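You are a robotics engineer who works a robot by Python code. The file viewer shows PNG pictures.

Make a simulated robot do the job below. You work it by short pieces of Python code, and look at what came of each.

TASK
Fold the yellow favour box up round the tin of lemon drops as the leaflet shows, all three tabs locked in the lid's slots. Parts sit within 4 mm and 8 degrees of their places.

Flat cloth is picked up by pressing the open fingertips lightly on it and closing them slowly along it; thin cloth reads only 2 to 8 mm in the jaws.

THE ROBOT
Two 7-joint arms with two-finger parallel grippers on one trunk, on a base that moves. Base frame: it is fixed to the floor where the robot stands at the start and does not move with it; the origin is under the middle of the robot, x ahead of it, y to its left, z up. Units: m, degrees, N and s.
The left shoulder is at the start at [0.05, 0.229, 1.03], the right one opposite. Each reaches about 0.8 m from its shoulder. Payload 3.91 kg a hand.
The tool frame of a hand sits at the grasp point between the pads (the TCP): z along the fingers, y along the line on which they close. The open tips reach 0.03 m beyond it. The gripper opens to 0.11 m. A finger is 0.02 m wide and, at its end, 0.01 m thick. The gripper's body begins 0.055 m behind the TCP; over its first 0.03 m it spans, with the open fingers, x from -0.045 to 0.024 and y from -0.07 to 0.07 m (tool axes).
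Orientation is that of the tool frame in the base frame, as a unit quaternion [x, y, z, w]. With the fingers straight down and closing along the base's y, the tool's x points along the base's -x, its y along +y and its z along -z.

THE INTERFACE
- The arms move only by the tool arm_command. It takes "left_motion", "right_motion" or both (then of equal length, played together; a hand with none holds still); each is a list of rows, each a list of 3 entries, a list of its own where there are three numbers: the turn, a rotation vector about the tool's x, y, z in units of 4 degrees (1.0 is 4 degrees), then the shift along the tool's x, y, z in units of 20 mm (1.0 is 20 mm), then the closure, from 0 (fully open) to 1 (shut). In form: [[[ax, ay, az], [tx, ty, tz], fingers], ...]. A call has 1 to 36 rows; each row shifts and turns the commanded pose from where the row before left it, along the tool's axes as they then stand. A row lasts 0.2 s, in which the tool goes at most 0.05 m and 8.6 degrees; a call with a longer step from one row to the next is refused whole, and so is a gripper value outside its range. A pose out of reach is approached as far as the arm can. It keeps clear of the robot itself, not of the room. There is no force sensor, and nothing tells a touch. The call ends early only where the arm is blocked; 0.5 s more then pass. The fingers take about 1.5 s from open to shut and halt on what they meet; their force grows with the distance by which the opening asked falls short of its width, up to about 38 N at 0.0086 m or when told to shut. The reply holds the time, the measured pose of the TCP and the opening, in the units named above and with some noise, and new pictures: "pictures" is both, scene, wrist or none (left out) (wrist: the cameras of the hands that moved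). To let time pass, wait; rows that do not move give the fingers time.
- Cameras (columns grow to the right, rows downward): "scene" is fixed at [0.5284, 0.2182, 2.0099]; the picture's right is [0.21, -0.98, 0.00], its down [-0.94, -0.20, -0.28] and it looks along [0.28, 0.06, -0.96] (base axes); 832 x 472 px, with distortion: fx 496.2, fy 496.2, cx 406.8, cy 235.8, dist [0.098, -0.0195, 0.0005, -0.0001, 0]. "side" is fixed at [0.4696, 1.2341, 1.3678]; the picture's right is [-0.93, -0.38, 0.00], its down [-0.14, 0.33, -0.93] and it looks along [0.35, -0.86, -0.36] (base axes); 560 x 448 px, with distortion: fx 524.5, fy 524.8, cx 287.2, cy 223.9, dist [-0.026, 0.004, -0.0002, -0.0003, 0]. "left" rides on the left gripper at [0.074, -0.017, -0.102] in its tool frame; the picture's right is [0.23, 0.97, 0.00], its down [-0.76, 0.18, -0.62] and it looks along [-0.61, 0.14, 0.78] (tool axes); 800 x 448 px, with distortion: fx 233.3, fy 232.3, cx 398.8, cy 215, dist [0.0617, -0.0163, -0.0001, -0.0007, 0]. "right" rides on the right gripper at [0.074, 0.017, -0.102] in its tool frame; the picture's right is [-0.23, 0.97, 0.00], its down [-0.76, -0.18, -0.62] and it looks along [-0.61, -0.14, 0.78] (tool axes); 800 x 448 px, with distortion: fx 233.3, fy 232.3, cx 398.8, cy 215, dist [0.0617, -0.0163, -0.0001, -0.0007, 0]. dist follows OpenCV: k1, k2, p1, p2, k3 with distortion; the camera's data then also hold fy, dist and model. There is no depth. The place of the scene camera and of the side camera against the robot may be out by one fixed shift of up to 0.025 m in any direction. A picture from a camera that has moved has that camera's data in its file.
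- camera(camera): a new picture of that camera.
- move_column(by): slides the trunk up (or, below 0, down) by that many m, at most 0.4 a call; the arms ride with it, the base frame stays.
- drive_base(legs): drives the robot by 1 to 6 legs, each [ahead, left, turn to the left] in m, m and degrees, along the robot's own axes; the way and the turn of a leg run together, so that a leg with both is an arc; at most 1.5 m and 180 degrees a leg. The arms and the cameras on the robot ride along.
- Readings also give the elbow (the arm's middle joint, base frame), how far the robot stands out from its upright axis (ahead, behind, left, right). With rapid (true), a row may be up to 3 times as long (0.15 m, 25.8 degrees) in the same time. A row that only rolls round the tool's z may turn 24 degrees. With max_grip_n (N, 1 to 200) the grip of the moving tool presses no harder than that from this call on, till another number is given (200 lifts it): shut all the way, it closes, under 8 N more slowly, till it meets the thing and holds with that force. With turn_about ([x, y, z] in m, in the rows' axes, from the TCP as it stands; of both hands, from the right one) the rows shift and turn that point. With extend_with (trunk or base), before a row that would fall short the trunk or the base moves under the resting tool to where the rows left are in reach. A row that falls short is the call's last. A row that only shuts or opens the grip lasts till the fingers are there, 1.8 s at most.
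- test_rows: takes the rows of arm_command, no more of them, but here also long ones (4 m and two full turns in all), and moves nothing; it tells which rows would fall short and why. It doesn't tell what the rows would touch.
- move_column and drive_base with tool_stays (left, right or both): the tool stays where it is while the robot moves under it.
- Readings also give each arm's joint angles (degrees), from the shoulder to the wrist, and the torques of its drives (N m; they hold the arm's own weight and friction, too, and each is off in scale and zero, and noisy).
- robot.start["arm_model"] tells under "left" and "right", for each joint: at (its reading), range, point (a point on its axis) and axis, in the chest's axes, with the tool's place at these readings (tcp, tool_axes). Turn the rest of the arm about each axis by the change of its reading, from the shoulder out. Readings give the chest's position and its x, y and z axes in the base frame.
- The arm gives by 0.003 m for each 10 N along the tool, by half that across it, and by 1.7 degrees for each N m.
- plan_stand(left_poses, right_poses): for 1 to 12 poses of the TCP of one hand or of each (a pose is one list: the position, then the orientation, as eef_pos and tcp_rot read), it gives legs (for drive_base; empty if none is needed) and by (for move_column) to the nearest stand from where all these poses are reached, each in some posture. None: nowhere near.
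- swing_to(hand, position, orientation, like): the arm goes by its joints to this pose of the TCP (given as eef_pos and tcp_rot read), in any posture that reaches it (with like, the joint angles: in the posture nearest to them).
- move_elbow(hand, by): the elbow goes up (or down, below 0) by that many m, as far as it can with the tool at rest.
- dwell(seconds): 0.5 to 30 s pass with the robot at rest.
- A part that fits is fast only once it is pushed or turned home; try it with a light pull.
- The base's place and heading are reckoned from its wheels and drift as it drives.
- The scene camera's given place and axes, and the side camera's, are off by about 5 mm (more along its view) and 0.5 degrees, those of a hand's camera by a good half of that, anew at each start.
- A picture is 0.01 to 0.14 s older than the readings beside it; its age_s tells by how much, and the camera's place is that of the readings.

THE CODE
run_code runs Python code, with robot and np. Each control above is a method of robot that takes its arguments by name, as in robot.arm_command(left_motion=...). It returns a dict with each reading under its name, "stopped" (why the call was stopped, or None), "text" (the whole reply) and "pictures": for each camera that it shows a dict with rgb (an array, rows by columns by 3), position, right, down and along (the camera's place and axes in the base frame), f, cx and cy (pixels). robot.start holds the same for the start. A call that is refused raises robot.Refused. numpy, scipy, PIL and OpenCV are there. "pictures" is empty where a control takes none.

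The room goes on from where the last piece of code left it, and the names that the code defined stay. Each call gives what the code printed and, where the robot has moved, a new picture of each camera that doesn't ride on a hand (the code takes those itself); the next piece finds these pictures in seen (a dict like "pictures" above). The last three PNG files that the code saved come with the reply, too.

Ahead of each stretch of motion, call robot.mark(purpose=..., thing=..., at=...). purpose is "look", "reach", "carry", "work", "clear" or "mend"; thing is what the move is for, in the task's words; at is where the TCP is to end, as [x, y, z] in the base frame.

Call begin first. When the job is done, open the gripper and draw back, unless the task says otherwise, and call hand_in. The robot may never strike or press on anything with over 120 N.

Request:
begin()

```text
The code runs in /workdir/runs/start0.
t: 0.0
left_eef_pos: [0.343, 0.2358, 1.1408]
left_tcp_rot: [-0.001, 1.0, 0.0, 0.0]
left_grip_width: 0.1098
left_joint angles: [-13.5, 138.0, 47.7, 100.8, 141.6, -100.5, 42.7]
left_joint torques: [6.16, 4.62, 4.15, -4.3, 0.01, -0.02, 0.02]
left_elbow: [0.1173, 0.4267, 1.2594]
right_eef_pos: [0.3487, -0.0501, 1.1867]
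right_tcp_rot: [0.0, 1.0, 0.0, 0.0]
right_grip_width: 0.1099
right_joint angles: [132.9, 17.6, -80.6, 80.4, -49.6, 115.2, -104.2]
right_joint torques: [10.22, 1.1, 3.89, -2.19, 0.1, -0.07, 0.05]
right_elbow: [0.2654, -0.3034, 1.2402]
trunk travel left (down, up): [-0.25, 0.253]
robot x, y, heading: [0.0018, -0.0014, 0.0]
stands out: [0.394, 0.295, 0.5, 0.369]
chest position: [-0.0002, 0.0005, 1.0291]
chest axes: [[1.0, 0.0, 0.0], [0.0, 1.0, 0.0], [0.0, 0.0, 1.0]]
at 0 s; pictures: scene, side
```

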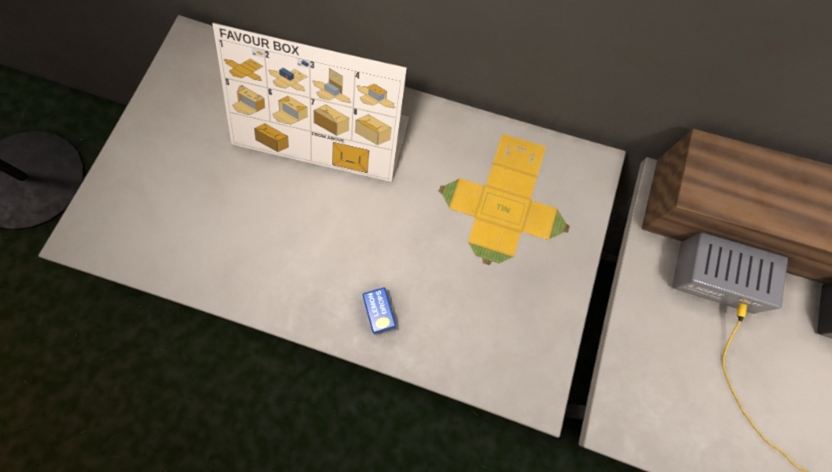

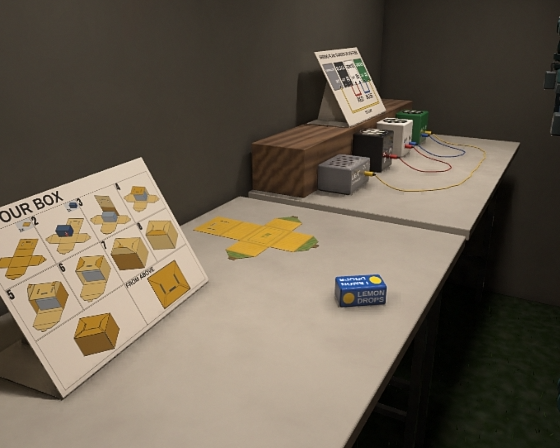

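```python
from PIL import Image
import cv2, json
S=robot.start
print(S.keys())
print(S['text'] if 'text' in S else '')
print(S['arm_model'])
for k,p in S['pictures'].items():
    print(k,{a:(b if a!='rgb' else b.shape) for a,b in p.items()})
def crop(p,box,s,name):
    im=Image.fromarray(p['rgb'] if isinstance(p,dict) else p).crop(box)
    im=im.resize((int(im.width*s),int(im.height*s)),Image.BICUBIC); im.save(name)
crop(S['pictures']['scene'],(205,15,415,190),6,'a.png')
crop(S['pictures']['side'],(0,150,215,400),5,'b.png')
crop(S['pictures']['scene'],(425,120,585,280),7,'c.png')
```

```text
dict_keys(['stopped', 'text', 't', 'left_eef_pos', 'left_tcp_rot', 'left_grip_width', 'left_joint angles', 'left_joint torques', 'left_elbow', 'right_eef_pos', 'right_tcp_rot', 'right_grip_width', 'right_joint angles', 'right_joint torques', 'right_elbow', 'trunk travel left (down, up)', 'robot x, y, heading', 'stands out', 'chest position', 'chest axes', 'pictures', 'arm_model'])
t: 0.0
left_eef_pos: [0.343, 0.2358, 1.1408]
left_tcp_rot: [-0.001, 1.0, 0.0, 0.0]
left_grip_width: 0.1098
left_joint angles: [-13.5, 138.0, 47.7, 100.8, 141.6, -100.5, 42.7]
left_joint torques: [6.16, 4.62, 4.15, -4.3, 0.01, -0.02, 0.02]
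left_elbow: [0.1173, 0.4267, 1.2594]
right_eef_pos: [0.3487, -0.0501, 1.1867]
right_tcp_rot: [0.0, 1.0, 0.0, 0.0]
right_grip_width: 0.1099
right_joint angles: [132.9, 17.6, -80.6, 80.4, -49.6, 115.2, -104.2]
right_joint torques: [10.22, 1.1, 3.89, -2.19, 0.1, -0.07, 0.05]
right_elbow: [0.2654, -0.3034, 1.2402]
trunk travel left (down, up): [-0.25, 0.253]
robot x, y, heading: [0.0018, -0.0014, 0.0]
stands out: [0.394, 0.295, 0.5, 0.369]
chest position: [-0.0002, 0.0005, 1.0291]
chest axes: [[1.0, 0.0, 0.0], [0.0, 1.0, 0.0], [0.0, 0.0, 1.0]]
{'left': {'at': [-13.52, 137.97, 47.7, 100.81, 141.56, -100.5, 42.68], 'range': [[-66.0, 170.0], [-23.0, 147.0], [-147.0, 147.0], [2.0, 144.0], [-164.0, 164.0], [-115.0, 115.0], [-172.0, 172.0]], 'point': [[0.05, 0.1646, 0.0], [0.05, 0.229, 0.0], [0.0661, 0.2913, 0.0672], [0.1192, 0.4256, 0.2304], [0.195, 0.3728, 0.2633], [0.3427, 0.2371, 0.3007], [0.3427, 0.2371, 0.2457]], 'axis': [[0.0, -1.0, 0.0], [0.9723, 0.0, -0.2338], [-0.1736, -0.6695, -0.7222], [0.6138, 0.4999, -0.611], [-0.7239, 0.6652, -0.1829], [-0.6766, -0.7364, -0.0003], [-0.0008, 0.0003, 1.0]], 'slides': [False, False, False, False, False, False, False], 'tcp': [0.3428, 0.237, 0.1107], 'tool_axes': [[-1.0, -0.0017, -0.0008], [-0.0017, 1.0, -0.0003], [0.0008, -0.0003, -1.0]]}, 'right': {'at': [132.9, 17.56, -80.64, 80.36, -49.63, 115.16, -104.21], 'range': [[-66.0, 170.0], [-23.0, 147.0], [-147.0, 147.0], [2.0, 144.0], [-164.0, 164.0], [-115.0, 115.0], [-172.0, 172.0]], 'point': [[0.05, -0.1646, 0.0], [0.05, -0.229, 0.0], [0.115, -0.2571, 0.0604], [0.2687, -0.3037, 0.2076], [0.3035, -0.2286, 0.2602], [0.3489, -0.0497, 0.3471], [0.3489, -0.0497, 0.2921]], 'axis': [[0.0, -1.0, 0.0], [0.6807, 0.0, -0.7326], [0.6985, -0.3016, 0.649], [-0.7075, -0.155, 0.6894], [0.2227, 0.877,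 0.4258], [-0.9692, 0.2461, 0.0001], [0.0001, 0.0007, -1.0]], 'slides': [False, False, False, False, False, False, False], 'tcp': [0.3489, -0.0496, 0.1571], 'tool_axes': [[-1.0, 0.0006, -0.0001], [0.0006, 1.0, 0.0007], [0.0001, 0.0007, -1.0]]}}
scene {'position': array([0.5284, 0.2182, 2.0099]), 'right': array([ 0.212 , -0.9773,  0.    ]), 'down': array([-0.9368, -0.2033, -0.2847]), 'along': array([ 0.2782,  0.0604, -0.9586]), 'f': 496.2, 'cx': 406.8, 'cy': 235.8, 'fy': 496.2, 'dist': array([ 0.098 , -0.0195,  0.0005, -0.0001,  0.    ]), 'model': 'radial', 'age_s': 0.041, 'rgb': (472, 832, 3)}
right {'position': array([ 0.2757, -0.0332,  1.2879]), 'right': array([2.272e-01, 9.738e-01, 7.000e-04]), 'down': array([ 0.7618, -0.1781,  0.6228]), 'along': array([ 0.6067, -0.141 , -0.7823]), 'f': 233.3, 'cx': 398.8, 'cy': 215.0, 'fy': 232.3, 'dist': array([ 0.0617, -0.0163, -0.0001, -0.0007,  0.    ]), 'model': 'radial', 'age_s': 0.036, 'rgb': (448, 800, 3)}
left {'position': array([0.2693, 0.2183, 1.2435]), 'right': array([-2.283e-01,  9.736e-01, -6.000e-04]), 'down': array([0.7599, 0.1786, 0.625 ]), 'along': array([ 0.6087,  0.1422, -0.7806]), 'f': 233.3, 'cx': 398.8, 'cy': 215.0, 'fy': 232.3, 'dist': array([ 0.0617, -0.0163, -0.0001, -0.0007,  0.    ]), 'model': 'radial', 'age_s': 0.026, 'rgb': (448, 800, 3)}
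side {'position': array([0.4696, 1.2341, 1.3678]), 'right': array([-0.9252, -0.3794,  0.    ]), 'down': array([-0.137 ,  0.3342, -0.9325]), 'along': array([ 0.3538, -0.8628, -0.3612]), 'f': 524.5, 'cx': 287.2, 'cy': 223.9, 'fy': 524.8, 'dist': array([-0.026 ,  0.004 , -0.0002, -0.0003,  0.    ]), 'model': 'radial', 'age_s': 0.021, 'rgb': (448, 560, 3)}
at 0 s; pictures: a.png, b.png, c.png
```

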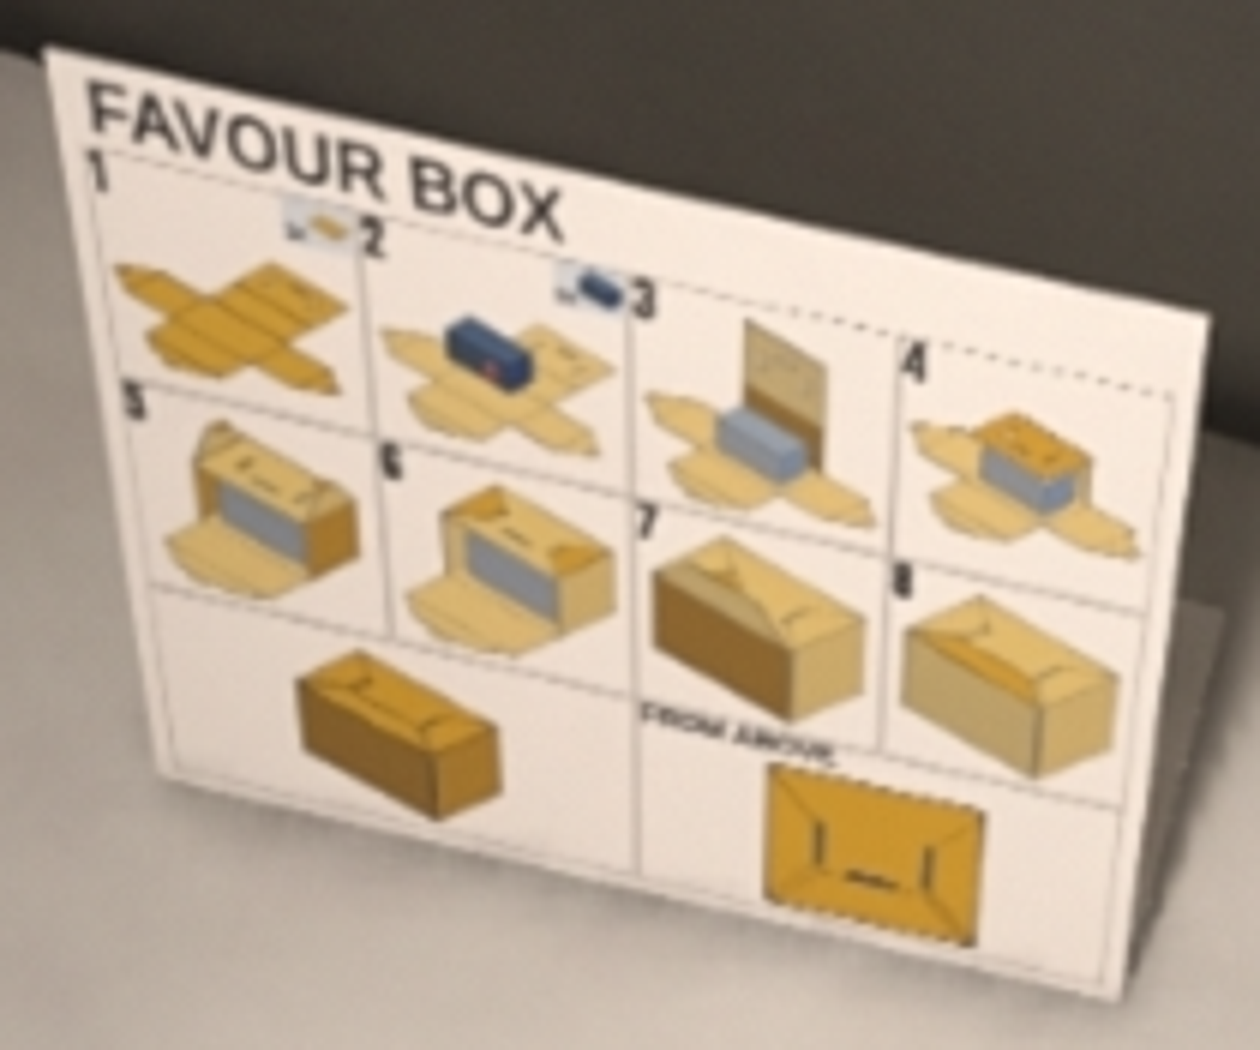

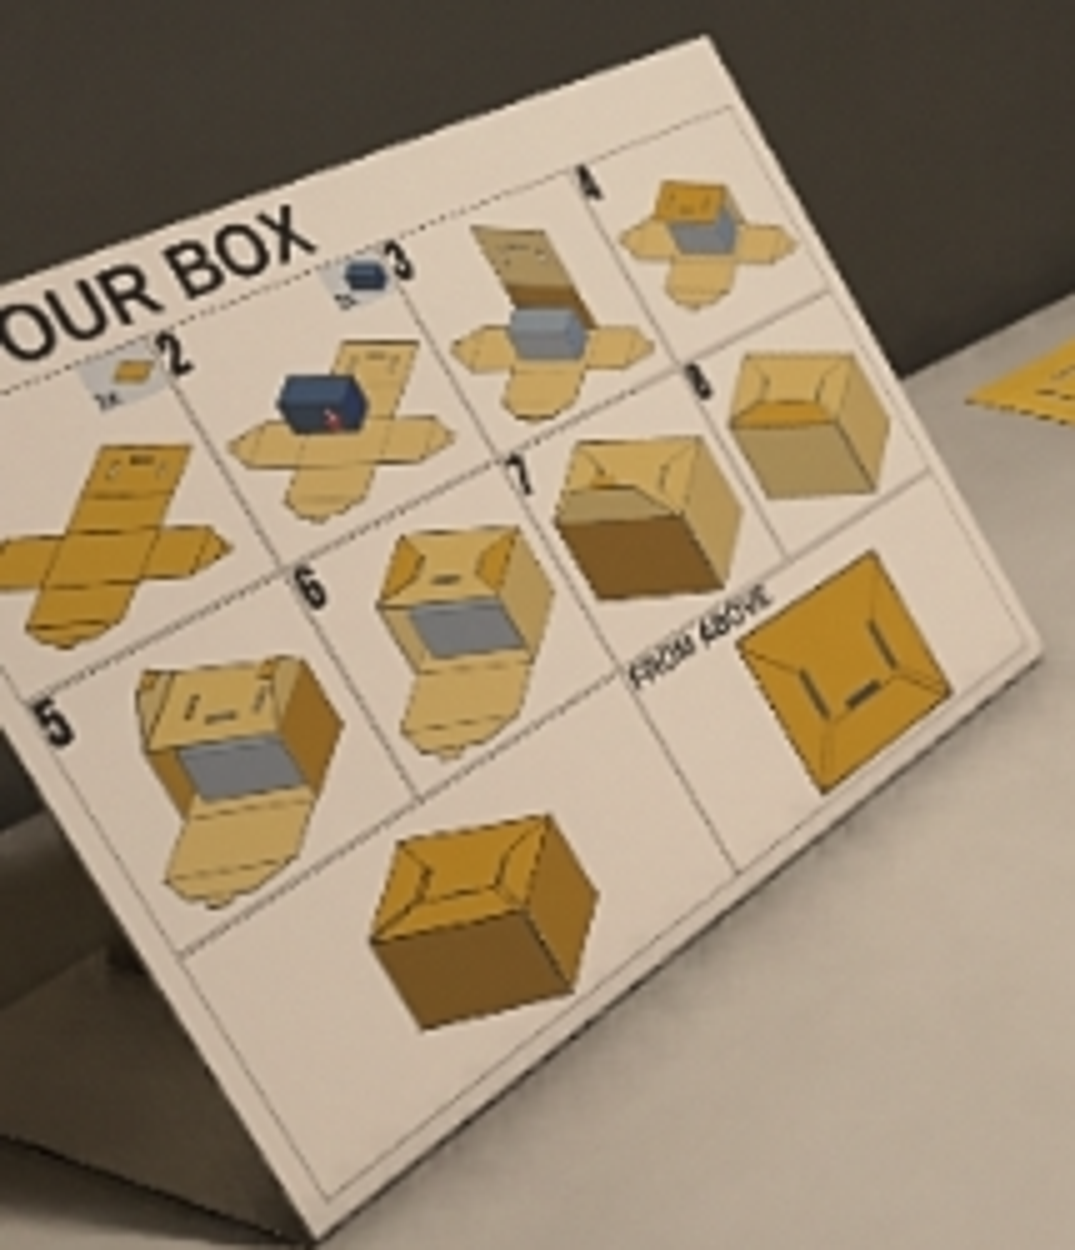

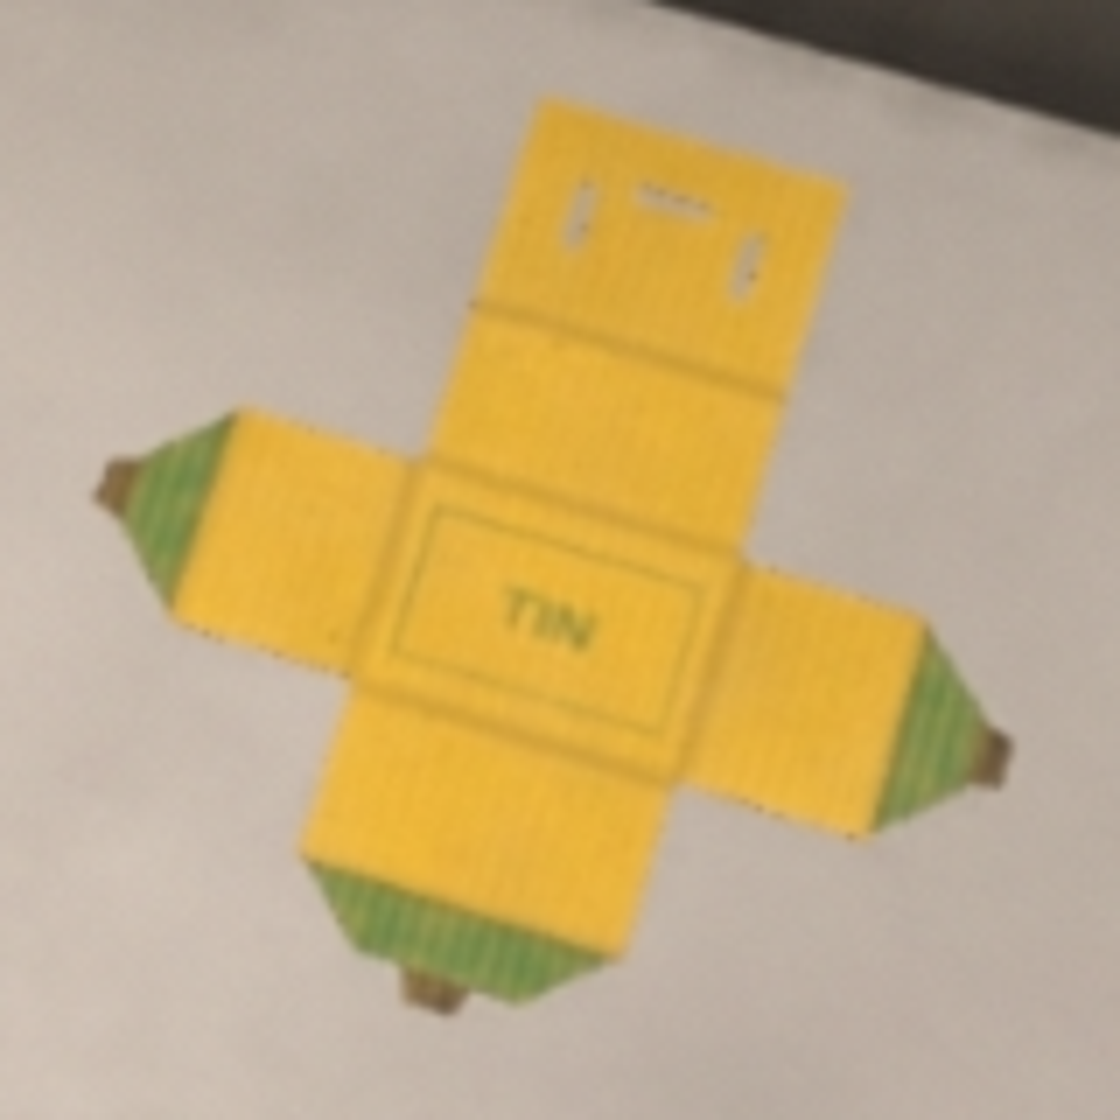

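```python
crop(S['pictures']['side'],(180,200,400,320),6,'a.png')
crop(S['pictures']['right'],(0,0,800,448),2,'b.png')
crop(S['pictures']['left'],(0,0,800,448),2,'c.png')
import inspect
print([m for m in dir(robot) if not m.startswith('_')])
```

```text
['Refused', 'start']
at 0 s; pictures: a.png, b.png, c.png
```

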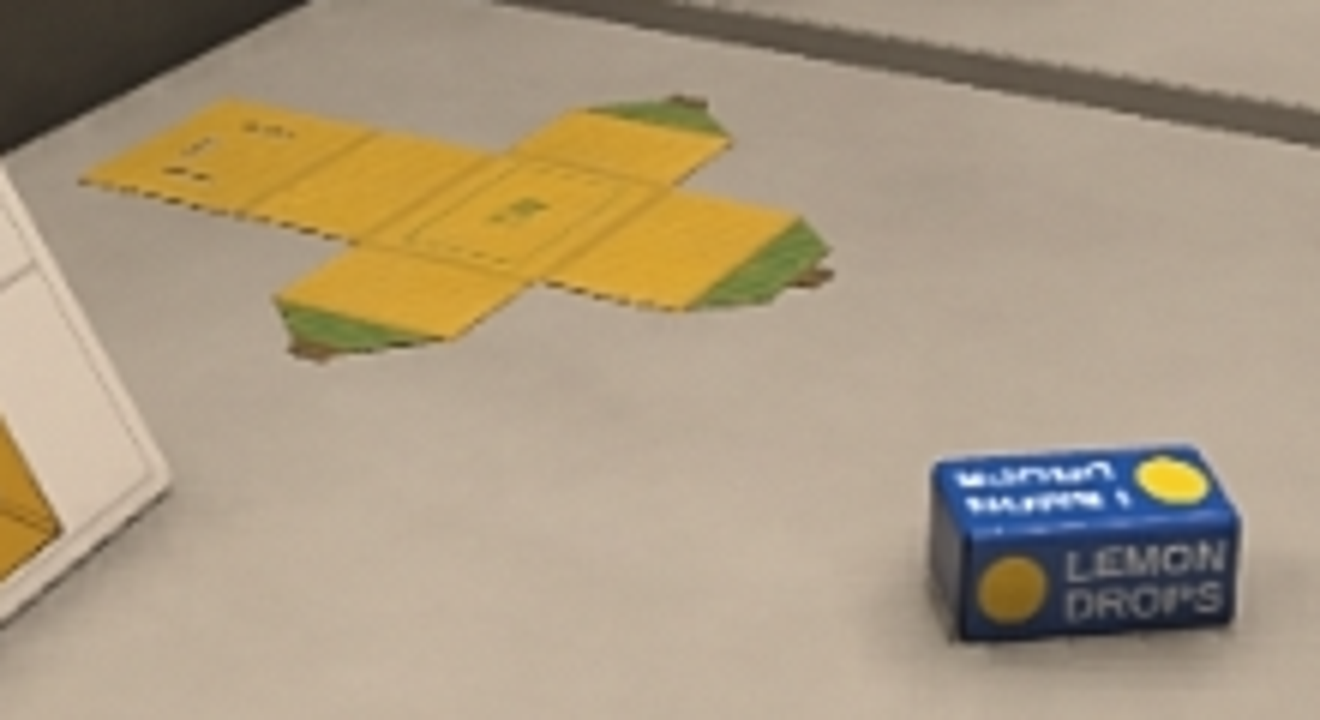

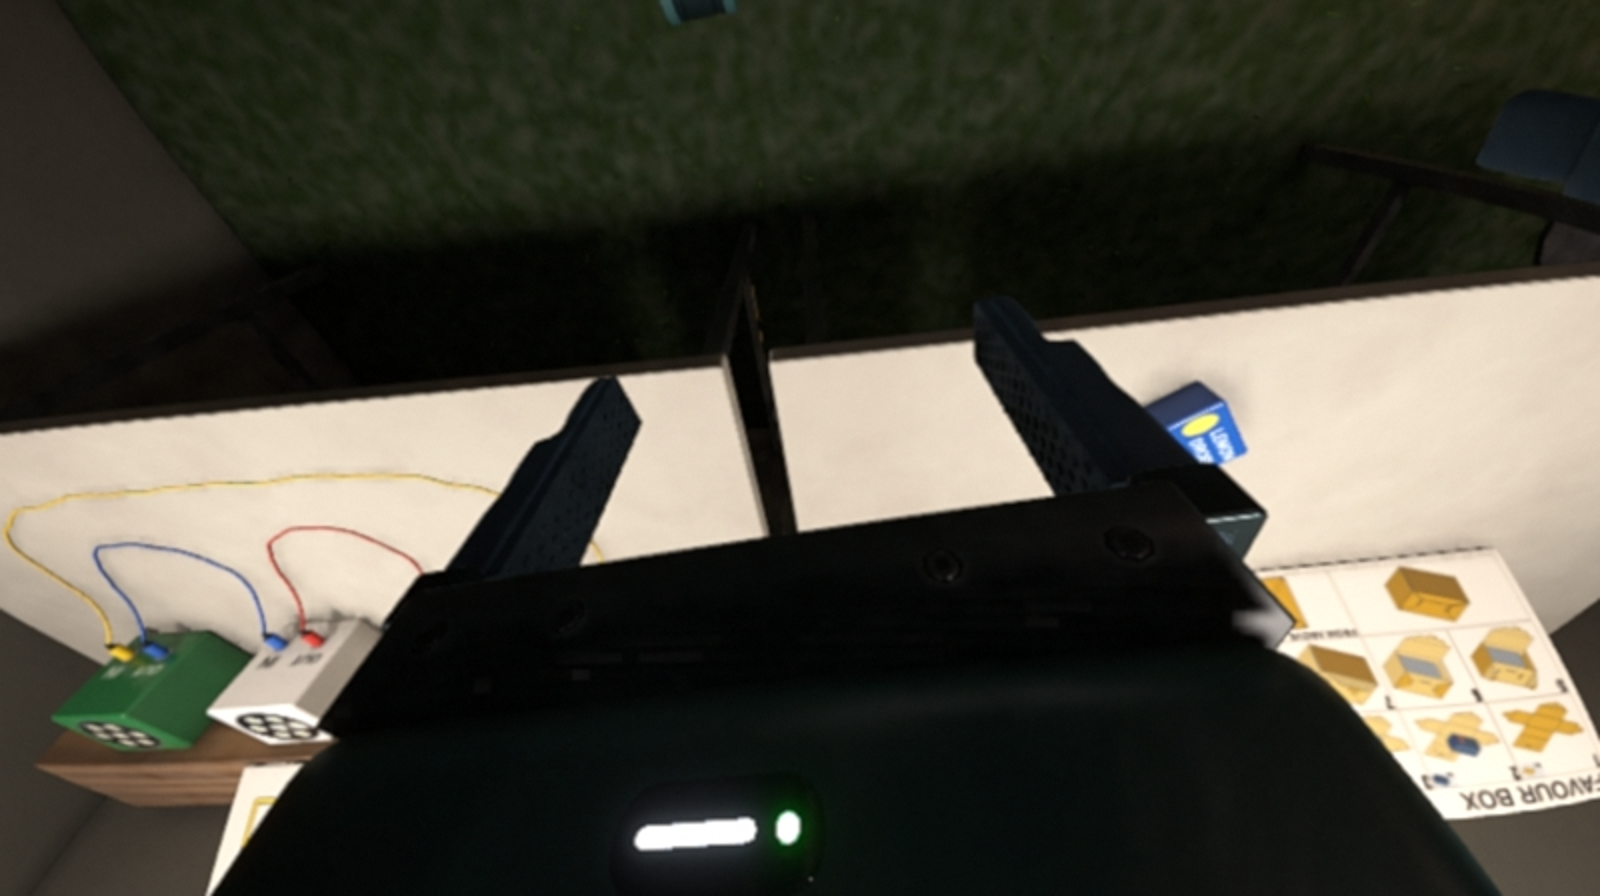

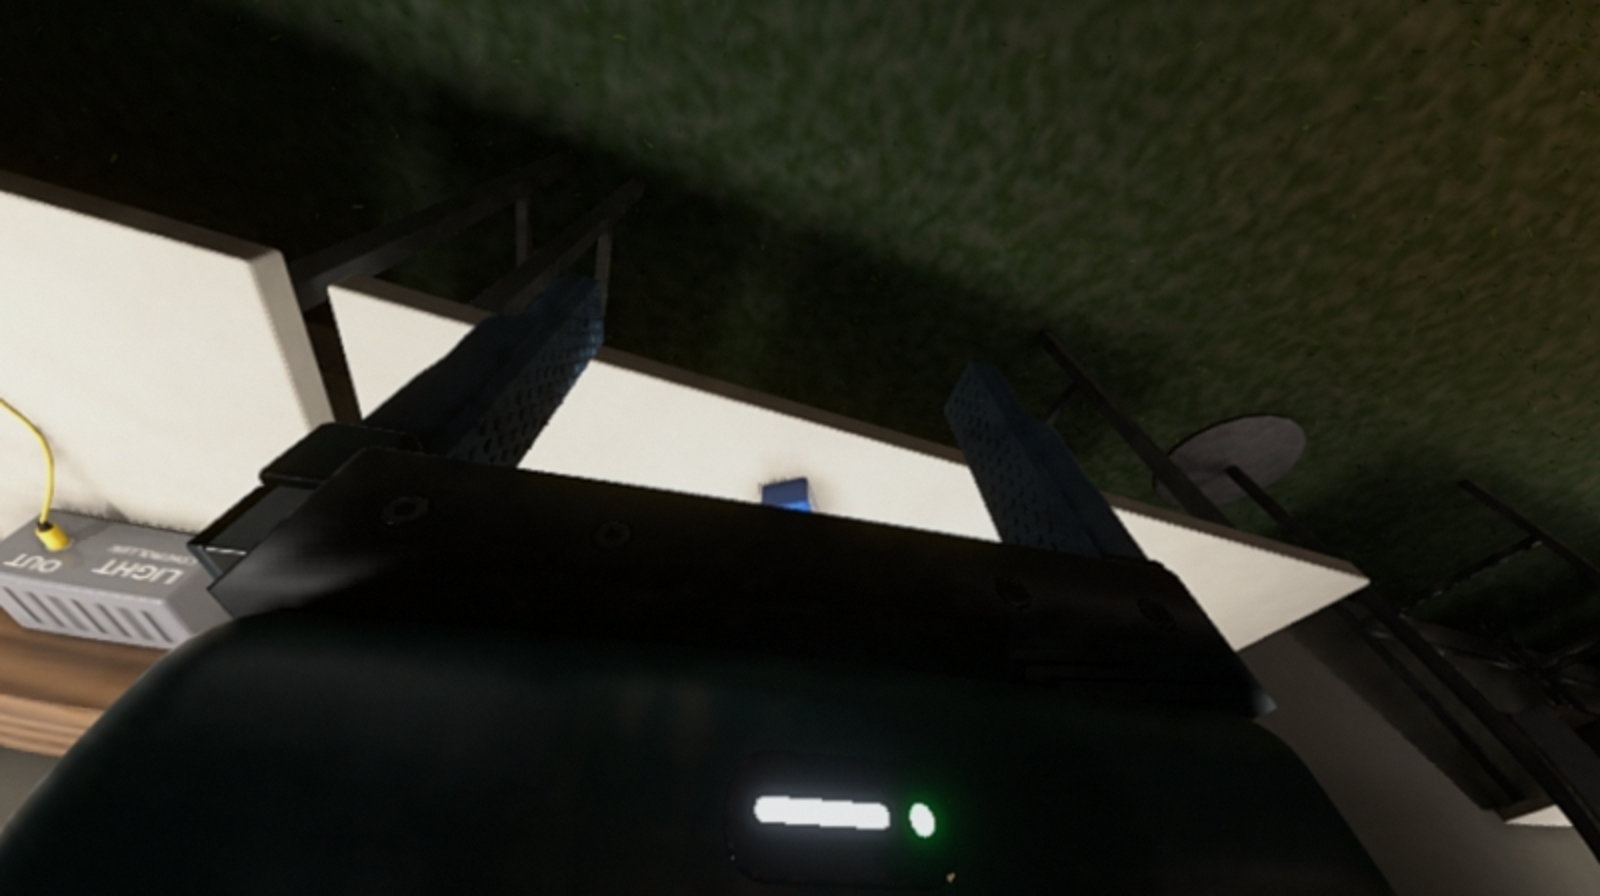

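```python
from scipy.spatial.transform import Rotation as Rot
from scipy.optimize import least_squares
np.set_printoptions(precision=4,suppress=True,linewidth=160)
def KD(p): return np.array([[p['f'],0,p['cx']],[0,p.get('fy',p['f']),p['cy']],[0,0,1.]]),np.array(p['dist'],float)
def Rc(p): return np.array([p['right'],p['down'],p['along']],float)
def ray(p,uv):
    K,D=KD(p)
    x=cv2.undistortPointsIter(np.array([[uv]],float),K,D,None,None,(3,100,1e-10))[0,0]
    d=Rc(p).T@np.array([x[0],x[1],1]); return np.array(p['position'],float),d/np.linalg.norm(d)
def proj(p,X):
    K,D=KD(p); X=np.atleast_2d(np.array(X,float))
    Y=(X-np.array(p['position']))@Rc(p).T
    return cv2.projectPoints(Y.reshape(-1,1,3),np.zeros(3),np.zeros(3),K,D)[0][:,0]
def onz(p,uv,z):
    o,d=ray(p,uv); return o+d*(z-o[2])/d[2]
def tri(*a):
    A=np.zeros((3,3));b=np.zeros(3);rs=[]
    for p,uv in a:
        o,d=ray(p,uv);M=np.eye(3)-np.outer(d,d);A+=M;b+=M@o;rs.append((o,M))
    X=np.linalg.solve(A,b); return X,[round(float(np.linalg.norm(M@(X-o))),4) for o,M in rs]
def avgpic(cam,n=8):
    ps=[robot.camera(camera=cam)['pictures'][cam] for i in range(n)]
    p=dict(ps[-1]); p['rgb']=np.mean([q['rgb'].astype(float) for q in ps],0).round().astype(np.uint8)
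    for k in ('position','right','down','along'): p[k]=np.mean([q[k] for q in ps],0)
    return p
sc0=avgpic('scene');sd0=avgpic('side')
def c1(x,y): return (425+(x+.5)/7-.5,120+(y+.5)/7-.5)
def c2(x,y): return (180+(x+.5)/6-.5,200+(y+.5)/6-.5)
pairs={'lidL':((541,95),(78,182)),'lidR':((852,184),(227,97)),'bBL':((424,460),(358,243)),'bBR':((745,555),(505,153)),'bFL':((352,683),(535,282)),'bFR':((680,785),(672,187)),
'LwB':((241,406),(274,297)),'LwF':((171,616),(455,340)),'RwB':((928,618),(582,108)),'RwF':((870,839),(732,140)),'FwL':((300,855),(685,311)),'FwR':((622,962),(802,215))}
for k,(a,b) in pairs.items(): print(k,*tri((sc0,c1(*a)),(sd0,c2(*b))))
crop(sc0,(345,275,415,345),14,'a.png')
crop(sd0,(325,262,400,317),14,'b.png')
crop(sc0,(425,120,585,280),7,'c.png')
print(robot.camera(camera='scene')['t'])
```

```text
lidL [1.2006 0.1111 0.8377] [0.0063, 0.0063]
lidR [ 1.1881 -0.0056  0.8399] [0.0076, 0.0076]
bBL [1.0485 0.1286 0.8389] [0.0077, 0.0077]
bBR [1.0346 0.0105 0.8404] [0.0066, 0.0066]
bFL [0.9597 0.1391 0.8397] [0.0085, 0.0085]
bFR [0.9462 0.0203 0.8404] [0.0082, 0.0082]
LwB [1.0532 0.1969 0.8413] [0.0065, 0.0065]
LwF [0.9675 0.206  0.8412] [0.0056, 0.0056]
RwB [ 1.0243 -0.0555  0.8411] [0.0068, 0.0068]
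RwF [ 0.9419 -0.0466  0.8394] [0.0092, 0.0092]
FwL [0.8914 0.1454 0.8414] [0.0071, 0.0071]
FwR [0.8796 0.0306 0.8411] [0.0094, 0.0094]
Traceback (most recent call last):
  File "code3", line 36, in <module>
    print(robot.camera(camera='scene')['t'])
          ~~~~~~~~~~~~~~~~~~~~~~~~~~~~^^^^^
KeyError: 't'
at 0 s; pictures: a.png, b.png, c.png
```

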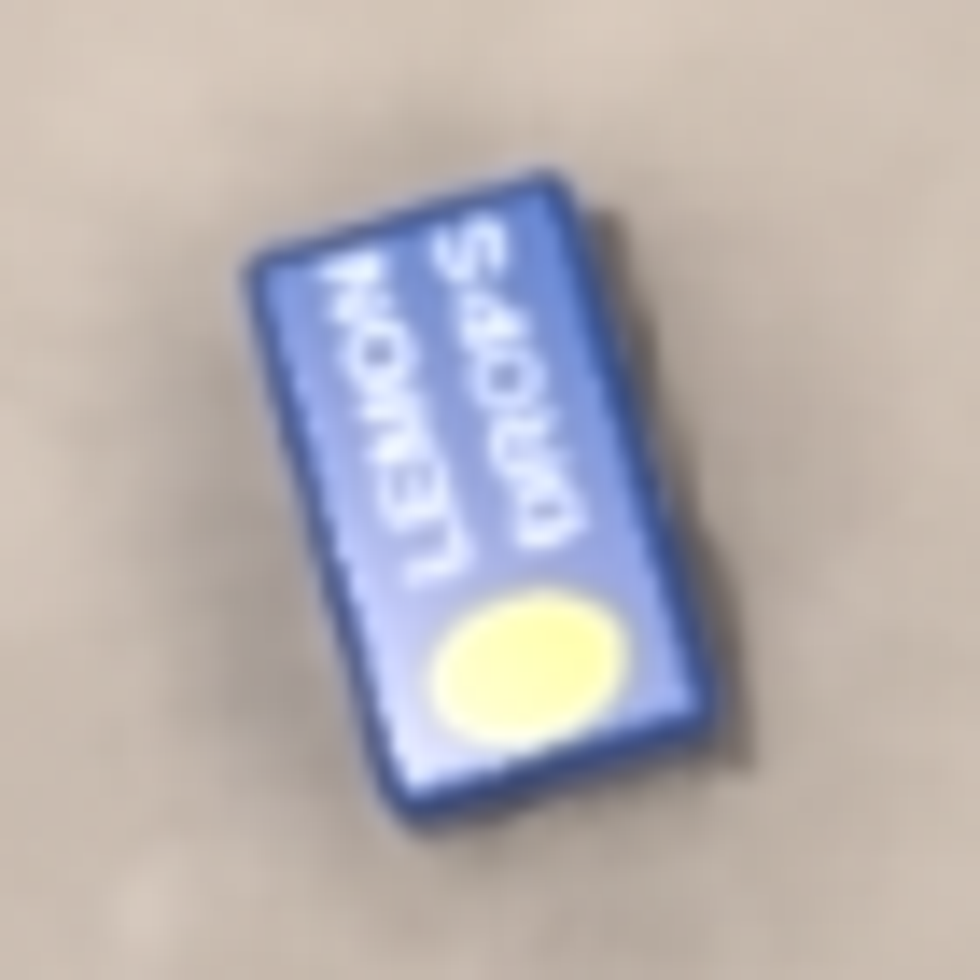

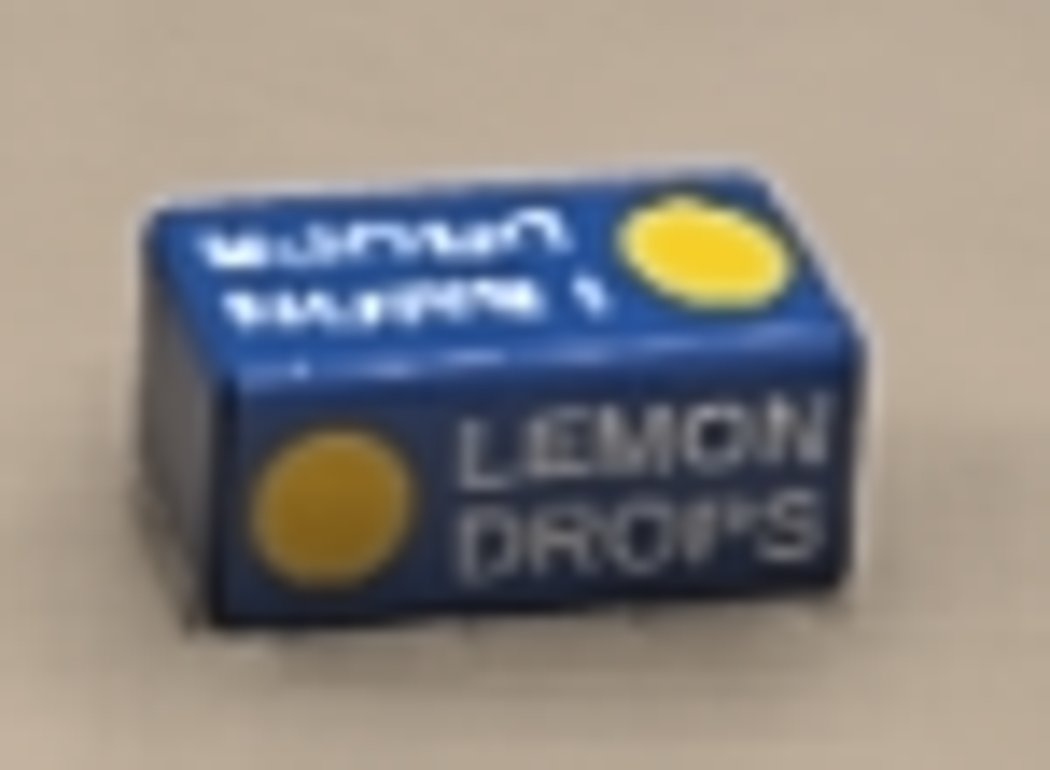

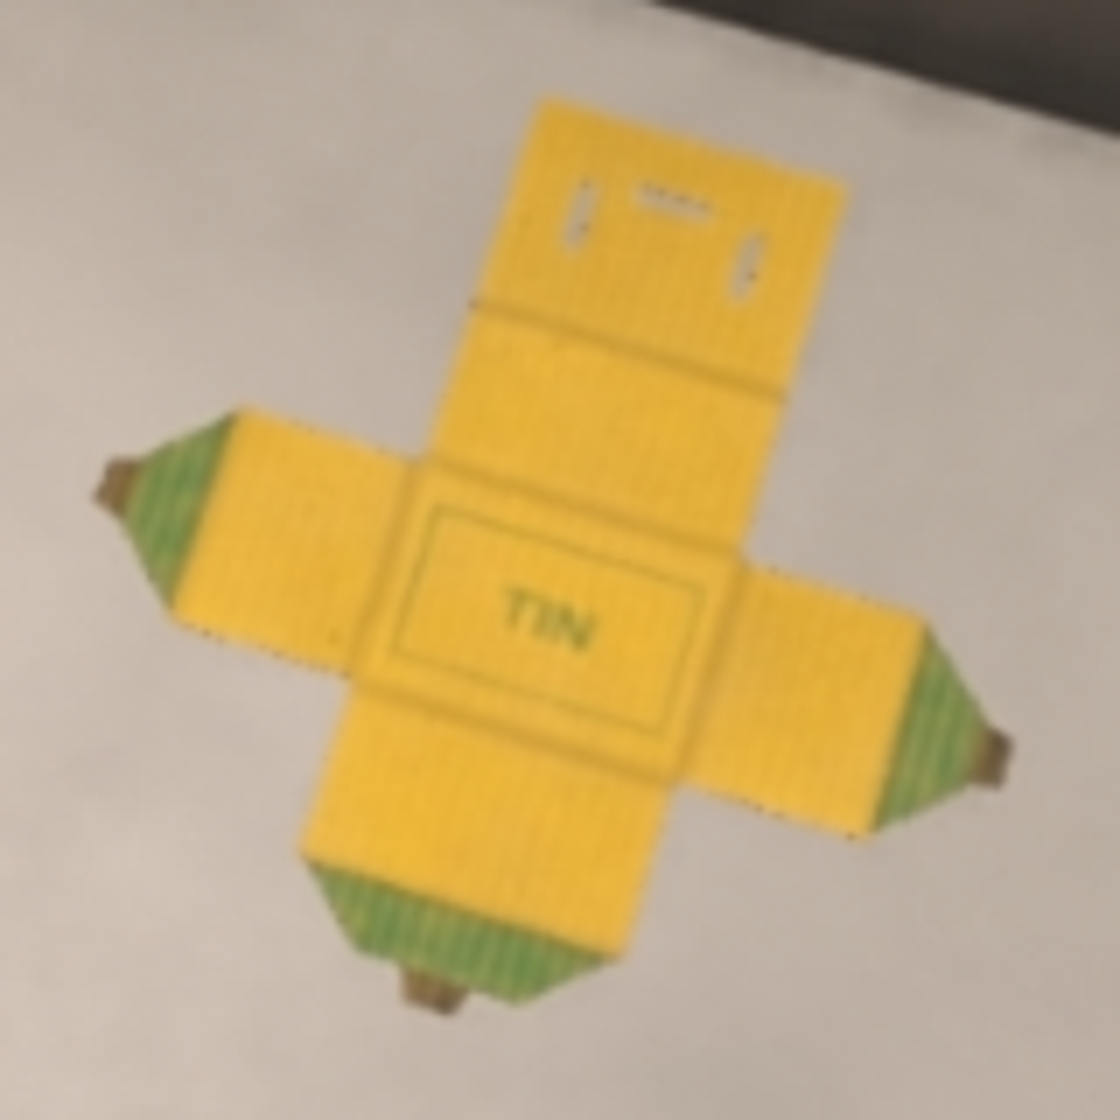

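```python
pts={'lidL':(541,95),'lidR':(852,184),'lhL':(472,303),'lhR':(786,398),'bBL':(424,460),'bBR':(745,555),'bFL':(352,683),'bFR':(680,785),
'LwB':(241,406),'LwF':(171,616),'RwB':(928,618),'RwF':(870,839),'FwL':(300,855),'FwR':(622,962),
'LfB':(138,460),'LfF':(122,520),'LtB':(109,459),'LtF':(93,500),'RfB':(988,728),'RfF':(972,785),'RtB':(1015,738),'RtF':(1003,788),
'FfL':(357,950),'FfR':(522,1005),'FtL':(403,1001),'FtR':(455,1017),'FtbL':(402,968),'FtbR':(470,990),
's1a':(590,178),'s1b':(570,250),'s2a':(636,192),'s2b':(712,214),'s3a':(757,232),'s3b':(738,300),'t1':(437,506),'t2':(703,586),'t3':(662,737),'t4':(394,655)}
W={k:onz(sc0,c1(*v),0.84) for k,v in pts.items()}
C=np.mean([W[k] for k in('t1','t2','t3','t4')],0)
ex=(W['lidL']+W['lidR'])/2-(W['FwL']+W['FwR'])/2; ex/=np.linalg.norm(ex); ey=np.cross([0,0,1],ex)
print(C,np.degrees(np.arctan2(ex[1],ex[0])))
for k,v in W.items(): print(k,np.round([(v-C)@ex*1000,(v-C)@ey*1000],1))
def c3(x,y): return (345+(x+.5)/14-.5,275+(y+.5)/14-.5)
def c4(x,y): return (325+(x+.5)/14-.5,262+(y+.5)/14-.5)
for a,b in [((245,258),(225,385)),((560,170),(143,212)),((718,715),(755,172)),((400,815),(862,340))]: print(tri((sc0,c3(*a)),(sd0,c4(*b))))
print(onz(sd0,c4(215,630),0.84),onz(sd0,c4(850,592),0.84))
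for n,uv in dict(FL=(39,256),FR=(559,436),BR=(625,151),BL=(179,15),leafL=(232,144),leafR=(392,181),leafRb=(408,117),t2FL=(580,444),t2BL=(645,158)).items(): print(n,onz(sc0,uv,0.84))
print(tri((sc0,(406,67)),(sd0,(141,157))))
print(tri((sc0,(559,436)),(sd0,(465,235))))
print('wood',tri((sc0,(692,129)),(sd0,(252,143))))
print(tri((sc0,(559,436)),(S['pictures']['left'],(164,143)),(S['pictures']['right'],(385,180))))
print(tri((S['pictures']['left'],(164,143)),(S['pictures']['right'],(385,180))))
print(tri((S['pictures']['left'],(684,290)),(sc0,(39,256))))
```

```text
[0.9888 0.0731 0.84  ] -6.5055197234277236
lidL [198.3  59.1]
lidR [198.9 -58.4]
lhL [109.6  59.8]
lhR [109.3 -57.6]
bBL [44.9 59. ]
bBR [ 46.1 -59.3]
bFL [-44.8  59.2]
bFR [-44.4 -59.9]
LwB [ 44.  127.6]
LwF [-41.3 127.4]
RwB [  43.4 -126. ]
RwF [ -42.4 -126.9]
FwL [-111.5   58.3]
FwR [-112.6  -57.6]
LfB [ 12.  156.7]
LfF [-12.  155.1]
LtB [  9.  166.7]
LtF [ -8.  167.3]
RfB [  10.1 -155.5]
RfF [ -12.  -155.3]
RtB [   9.5 -165.2]
RtF [  -9.7 -165.6]
FfL [-138.    29.8]
FfR [-138.4  -29.3]
FtL [-150.3    9.7]
FtR [-149.9   -8.7]
FtbL [-139.1   13.3]
FtbR [-139.1  -11. ]
s1a [171.4  32.8]
s1b [141.2  31.8]
s2a [171.2  15.3]
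s2b [171.4 -13.4]
s3a [169.5 -30.7]
s3b [141.2 -31.3]
t1 [29.3 49.5]
t2 [ 30.  -48.3]
t3 [-29.3 -49.4]
t4 [-30.   48.1]
(array([0.708 , 0.3618, 0.8834]), [0.0075, 0.0075])
(array([0.7337, 0.315 , 0.8828]), [0.0082, 0.0082])
(array([0.6537, 0.27  , 0.8838]), [0.0088, 0.0088])
(array([0.6278, 0.3159, 0.884 ]), [0.0088, 0.0088])
[0.718  0.3531 0.84  ] [0.637  0.3085 0.84  ]
FL [0.6388 1.1182 0.84  ]
FR [ 0.4983 -0.1235  0.84  ]
BR [ 1.2049 -0.2017  0.84  ]
BL [1.3502 1.0321 0.84  ]
leafL [1.0129 0.7819 0.84  ]
leafR [1.0019 0.3594 0.84  ]
leafRb [1.1875 0.358  0.84  ]
t2FL [ 0.493  -0.1682  0.84  ]
t2BL [ 1.1952 -0.2514  0.84  ]
(array([1.157 , 0.3571, 1.1009]), [0.0032, 0.0032])
(array([ 0.5089, -0.1217,  0.8439]), [0.0105, 0.0105])
wood (array([ 1.2054, -0.2791,  0.9951]), [0.0081, 0.0081])
(array([ 0.5021, -0.1133,  0.87  ]), [0.0033, 0.0036, 0.0024])
(array([ 0.5085, -0.1168,  0.8612]), [0.0003, 0.0003])
(array([0.6437, 1.0999, 0.8562]), [0.0081, 0.0081])
at 0 s; pictures: none, as the robot has not moved
```

```python
R0=avgpic('right');L0=avgpic('left')
def gam(p,g=0.45): return (255*(p['rgb']/255.)**g).astype(np.uint8)
crop(gam(R0),(0,0,800,300),2,'a.png');crop(gam(L0),(0,0,800,350),2,'b.png')
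ims=[Image.fromarray(sd0['rgb']).crop((20,275,72,335)).resize((52*12,60*12),Image.LANCZOS),Image.fromarray(sd0['rgb']).crop((103,228,155,288)).resize((52*12,60*12),Image.LANCZOS),
 Image.fromarray(sc0['rgb']).crop((224,78,276,120)).resize((52*12,42*12),Image.LANCZOS),Image.fromarray(sc0['rgb']).crop((305,98,357,140)).resize((52*12,42*12),Image.LANCZOS)]
M=Image.new('RGB',(1248,1224));M.paste(ims[0],(0,0));M.paste(ims[1],(624,0));M.paste(ims[2],(0,720));M.paste(ims[3],(624,720));M.save('c.png')
for z in (0,0.1,0.2,0.3): print(onz(R0,(350,10),z))
```

```text
[ 0.1907 -0.2151  0.    ]
[ 0.1973 -0.201   0.1   ]
[ 0.2039 -0.1869  0.2   ]
[ 0.2105 -0.1728  0.3   ]
at 0 s; pictures: a.png, b.png, c.png
```

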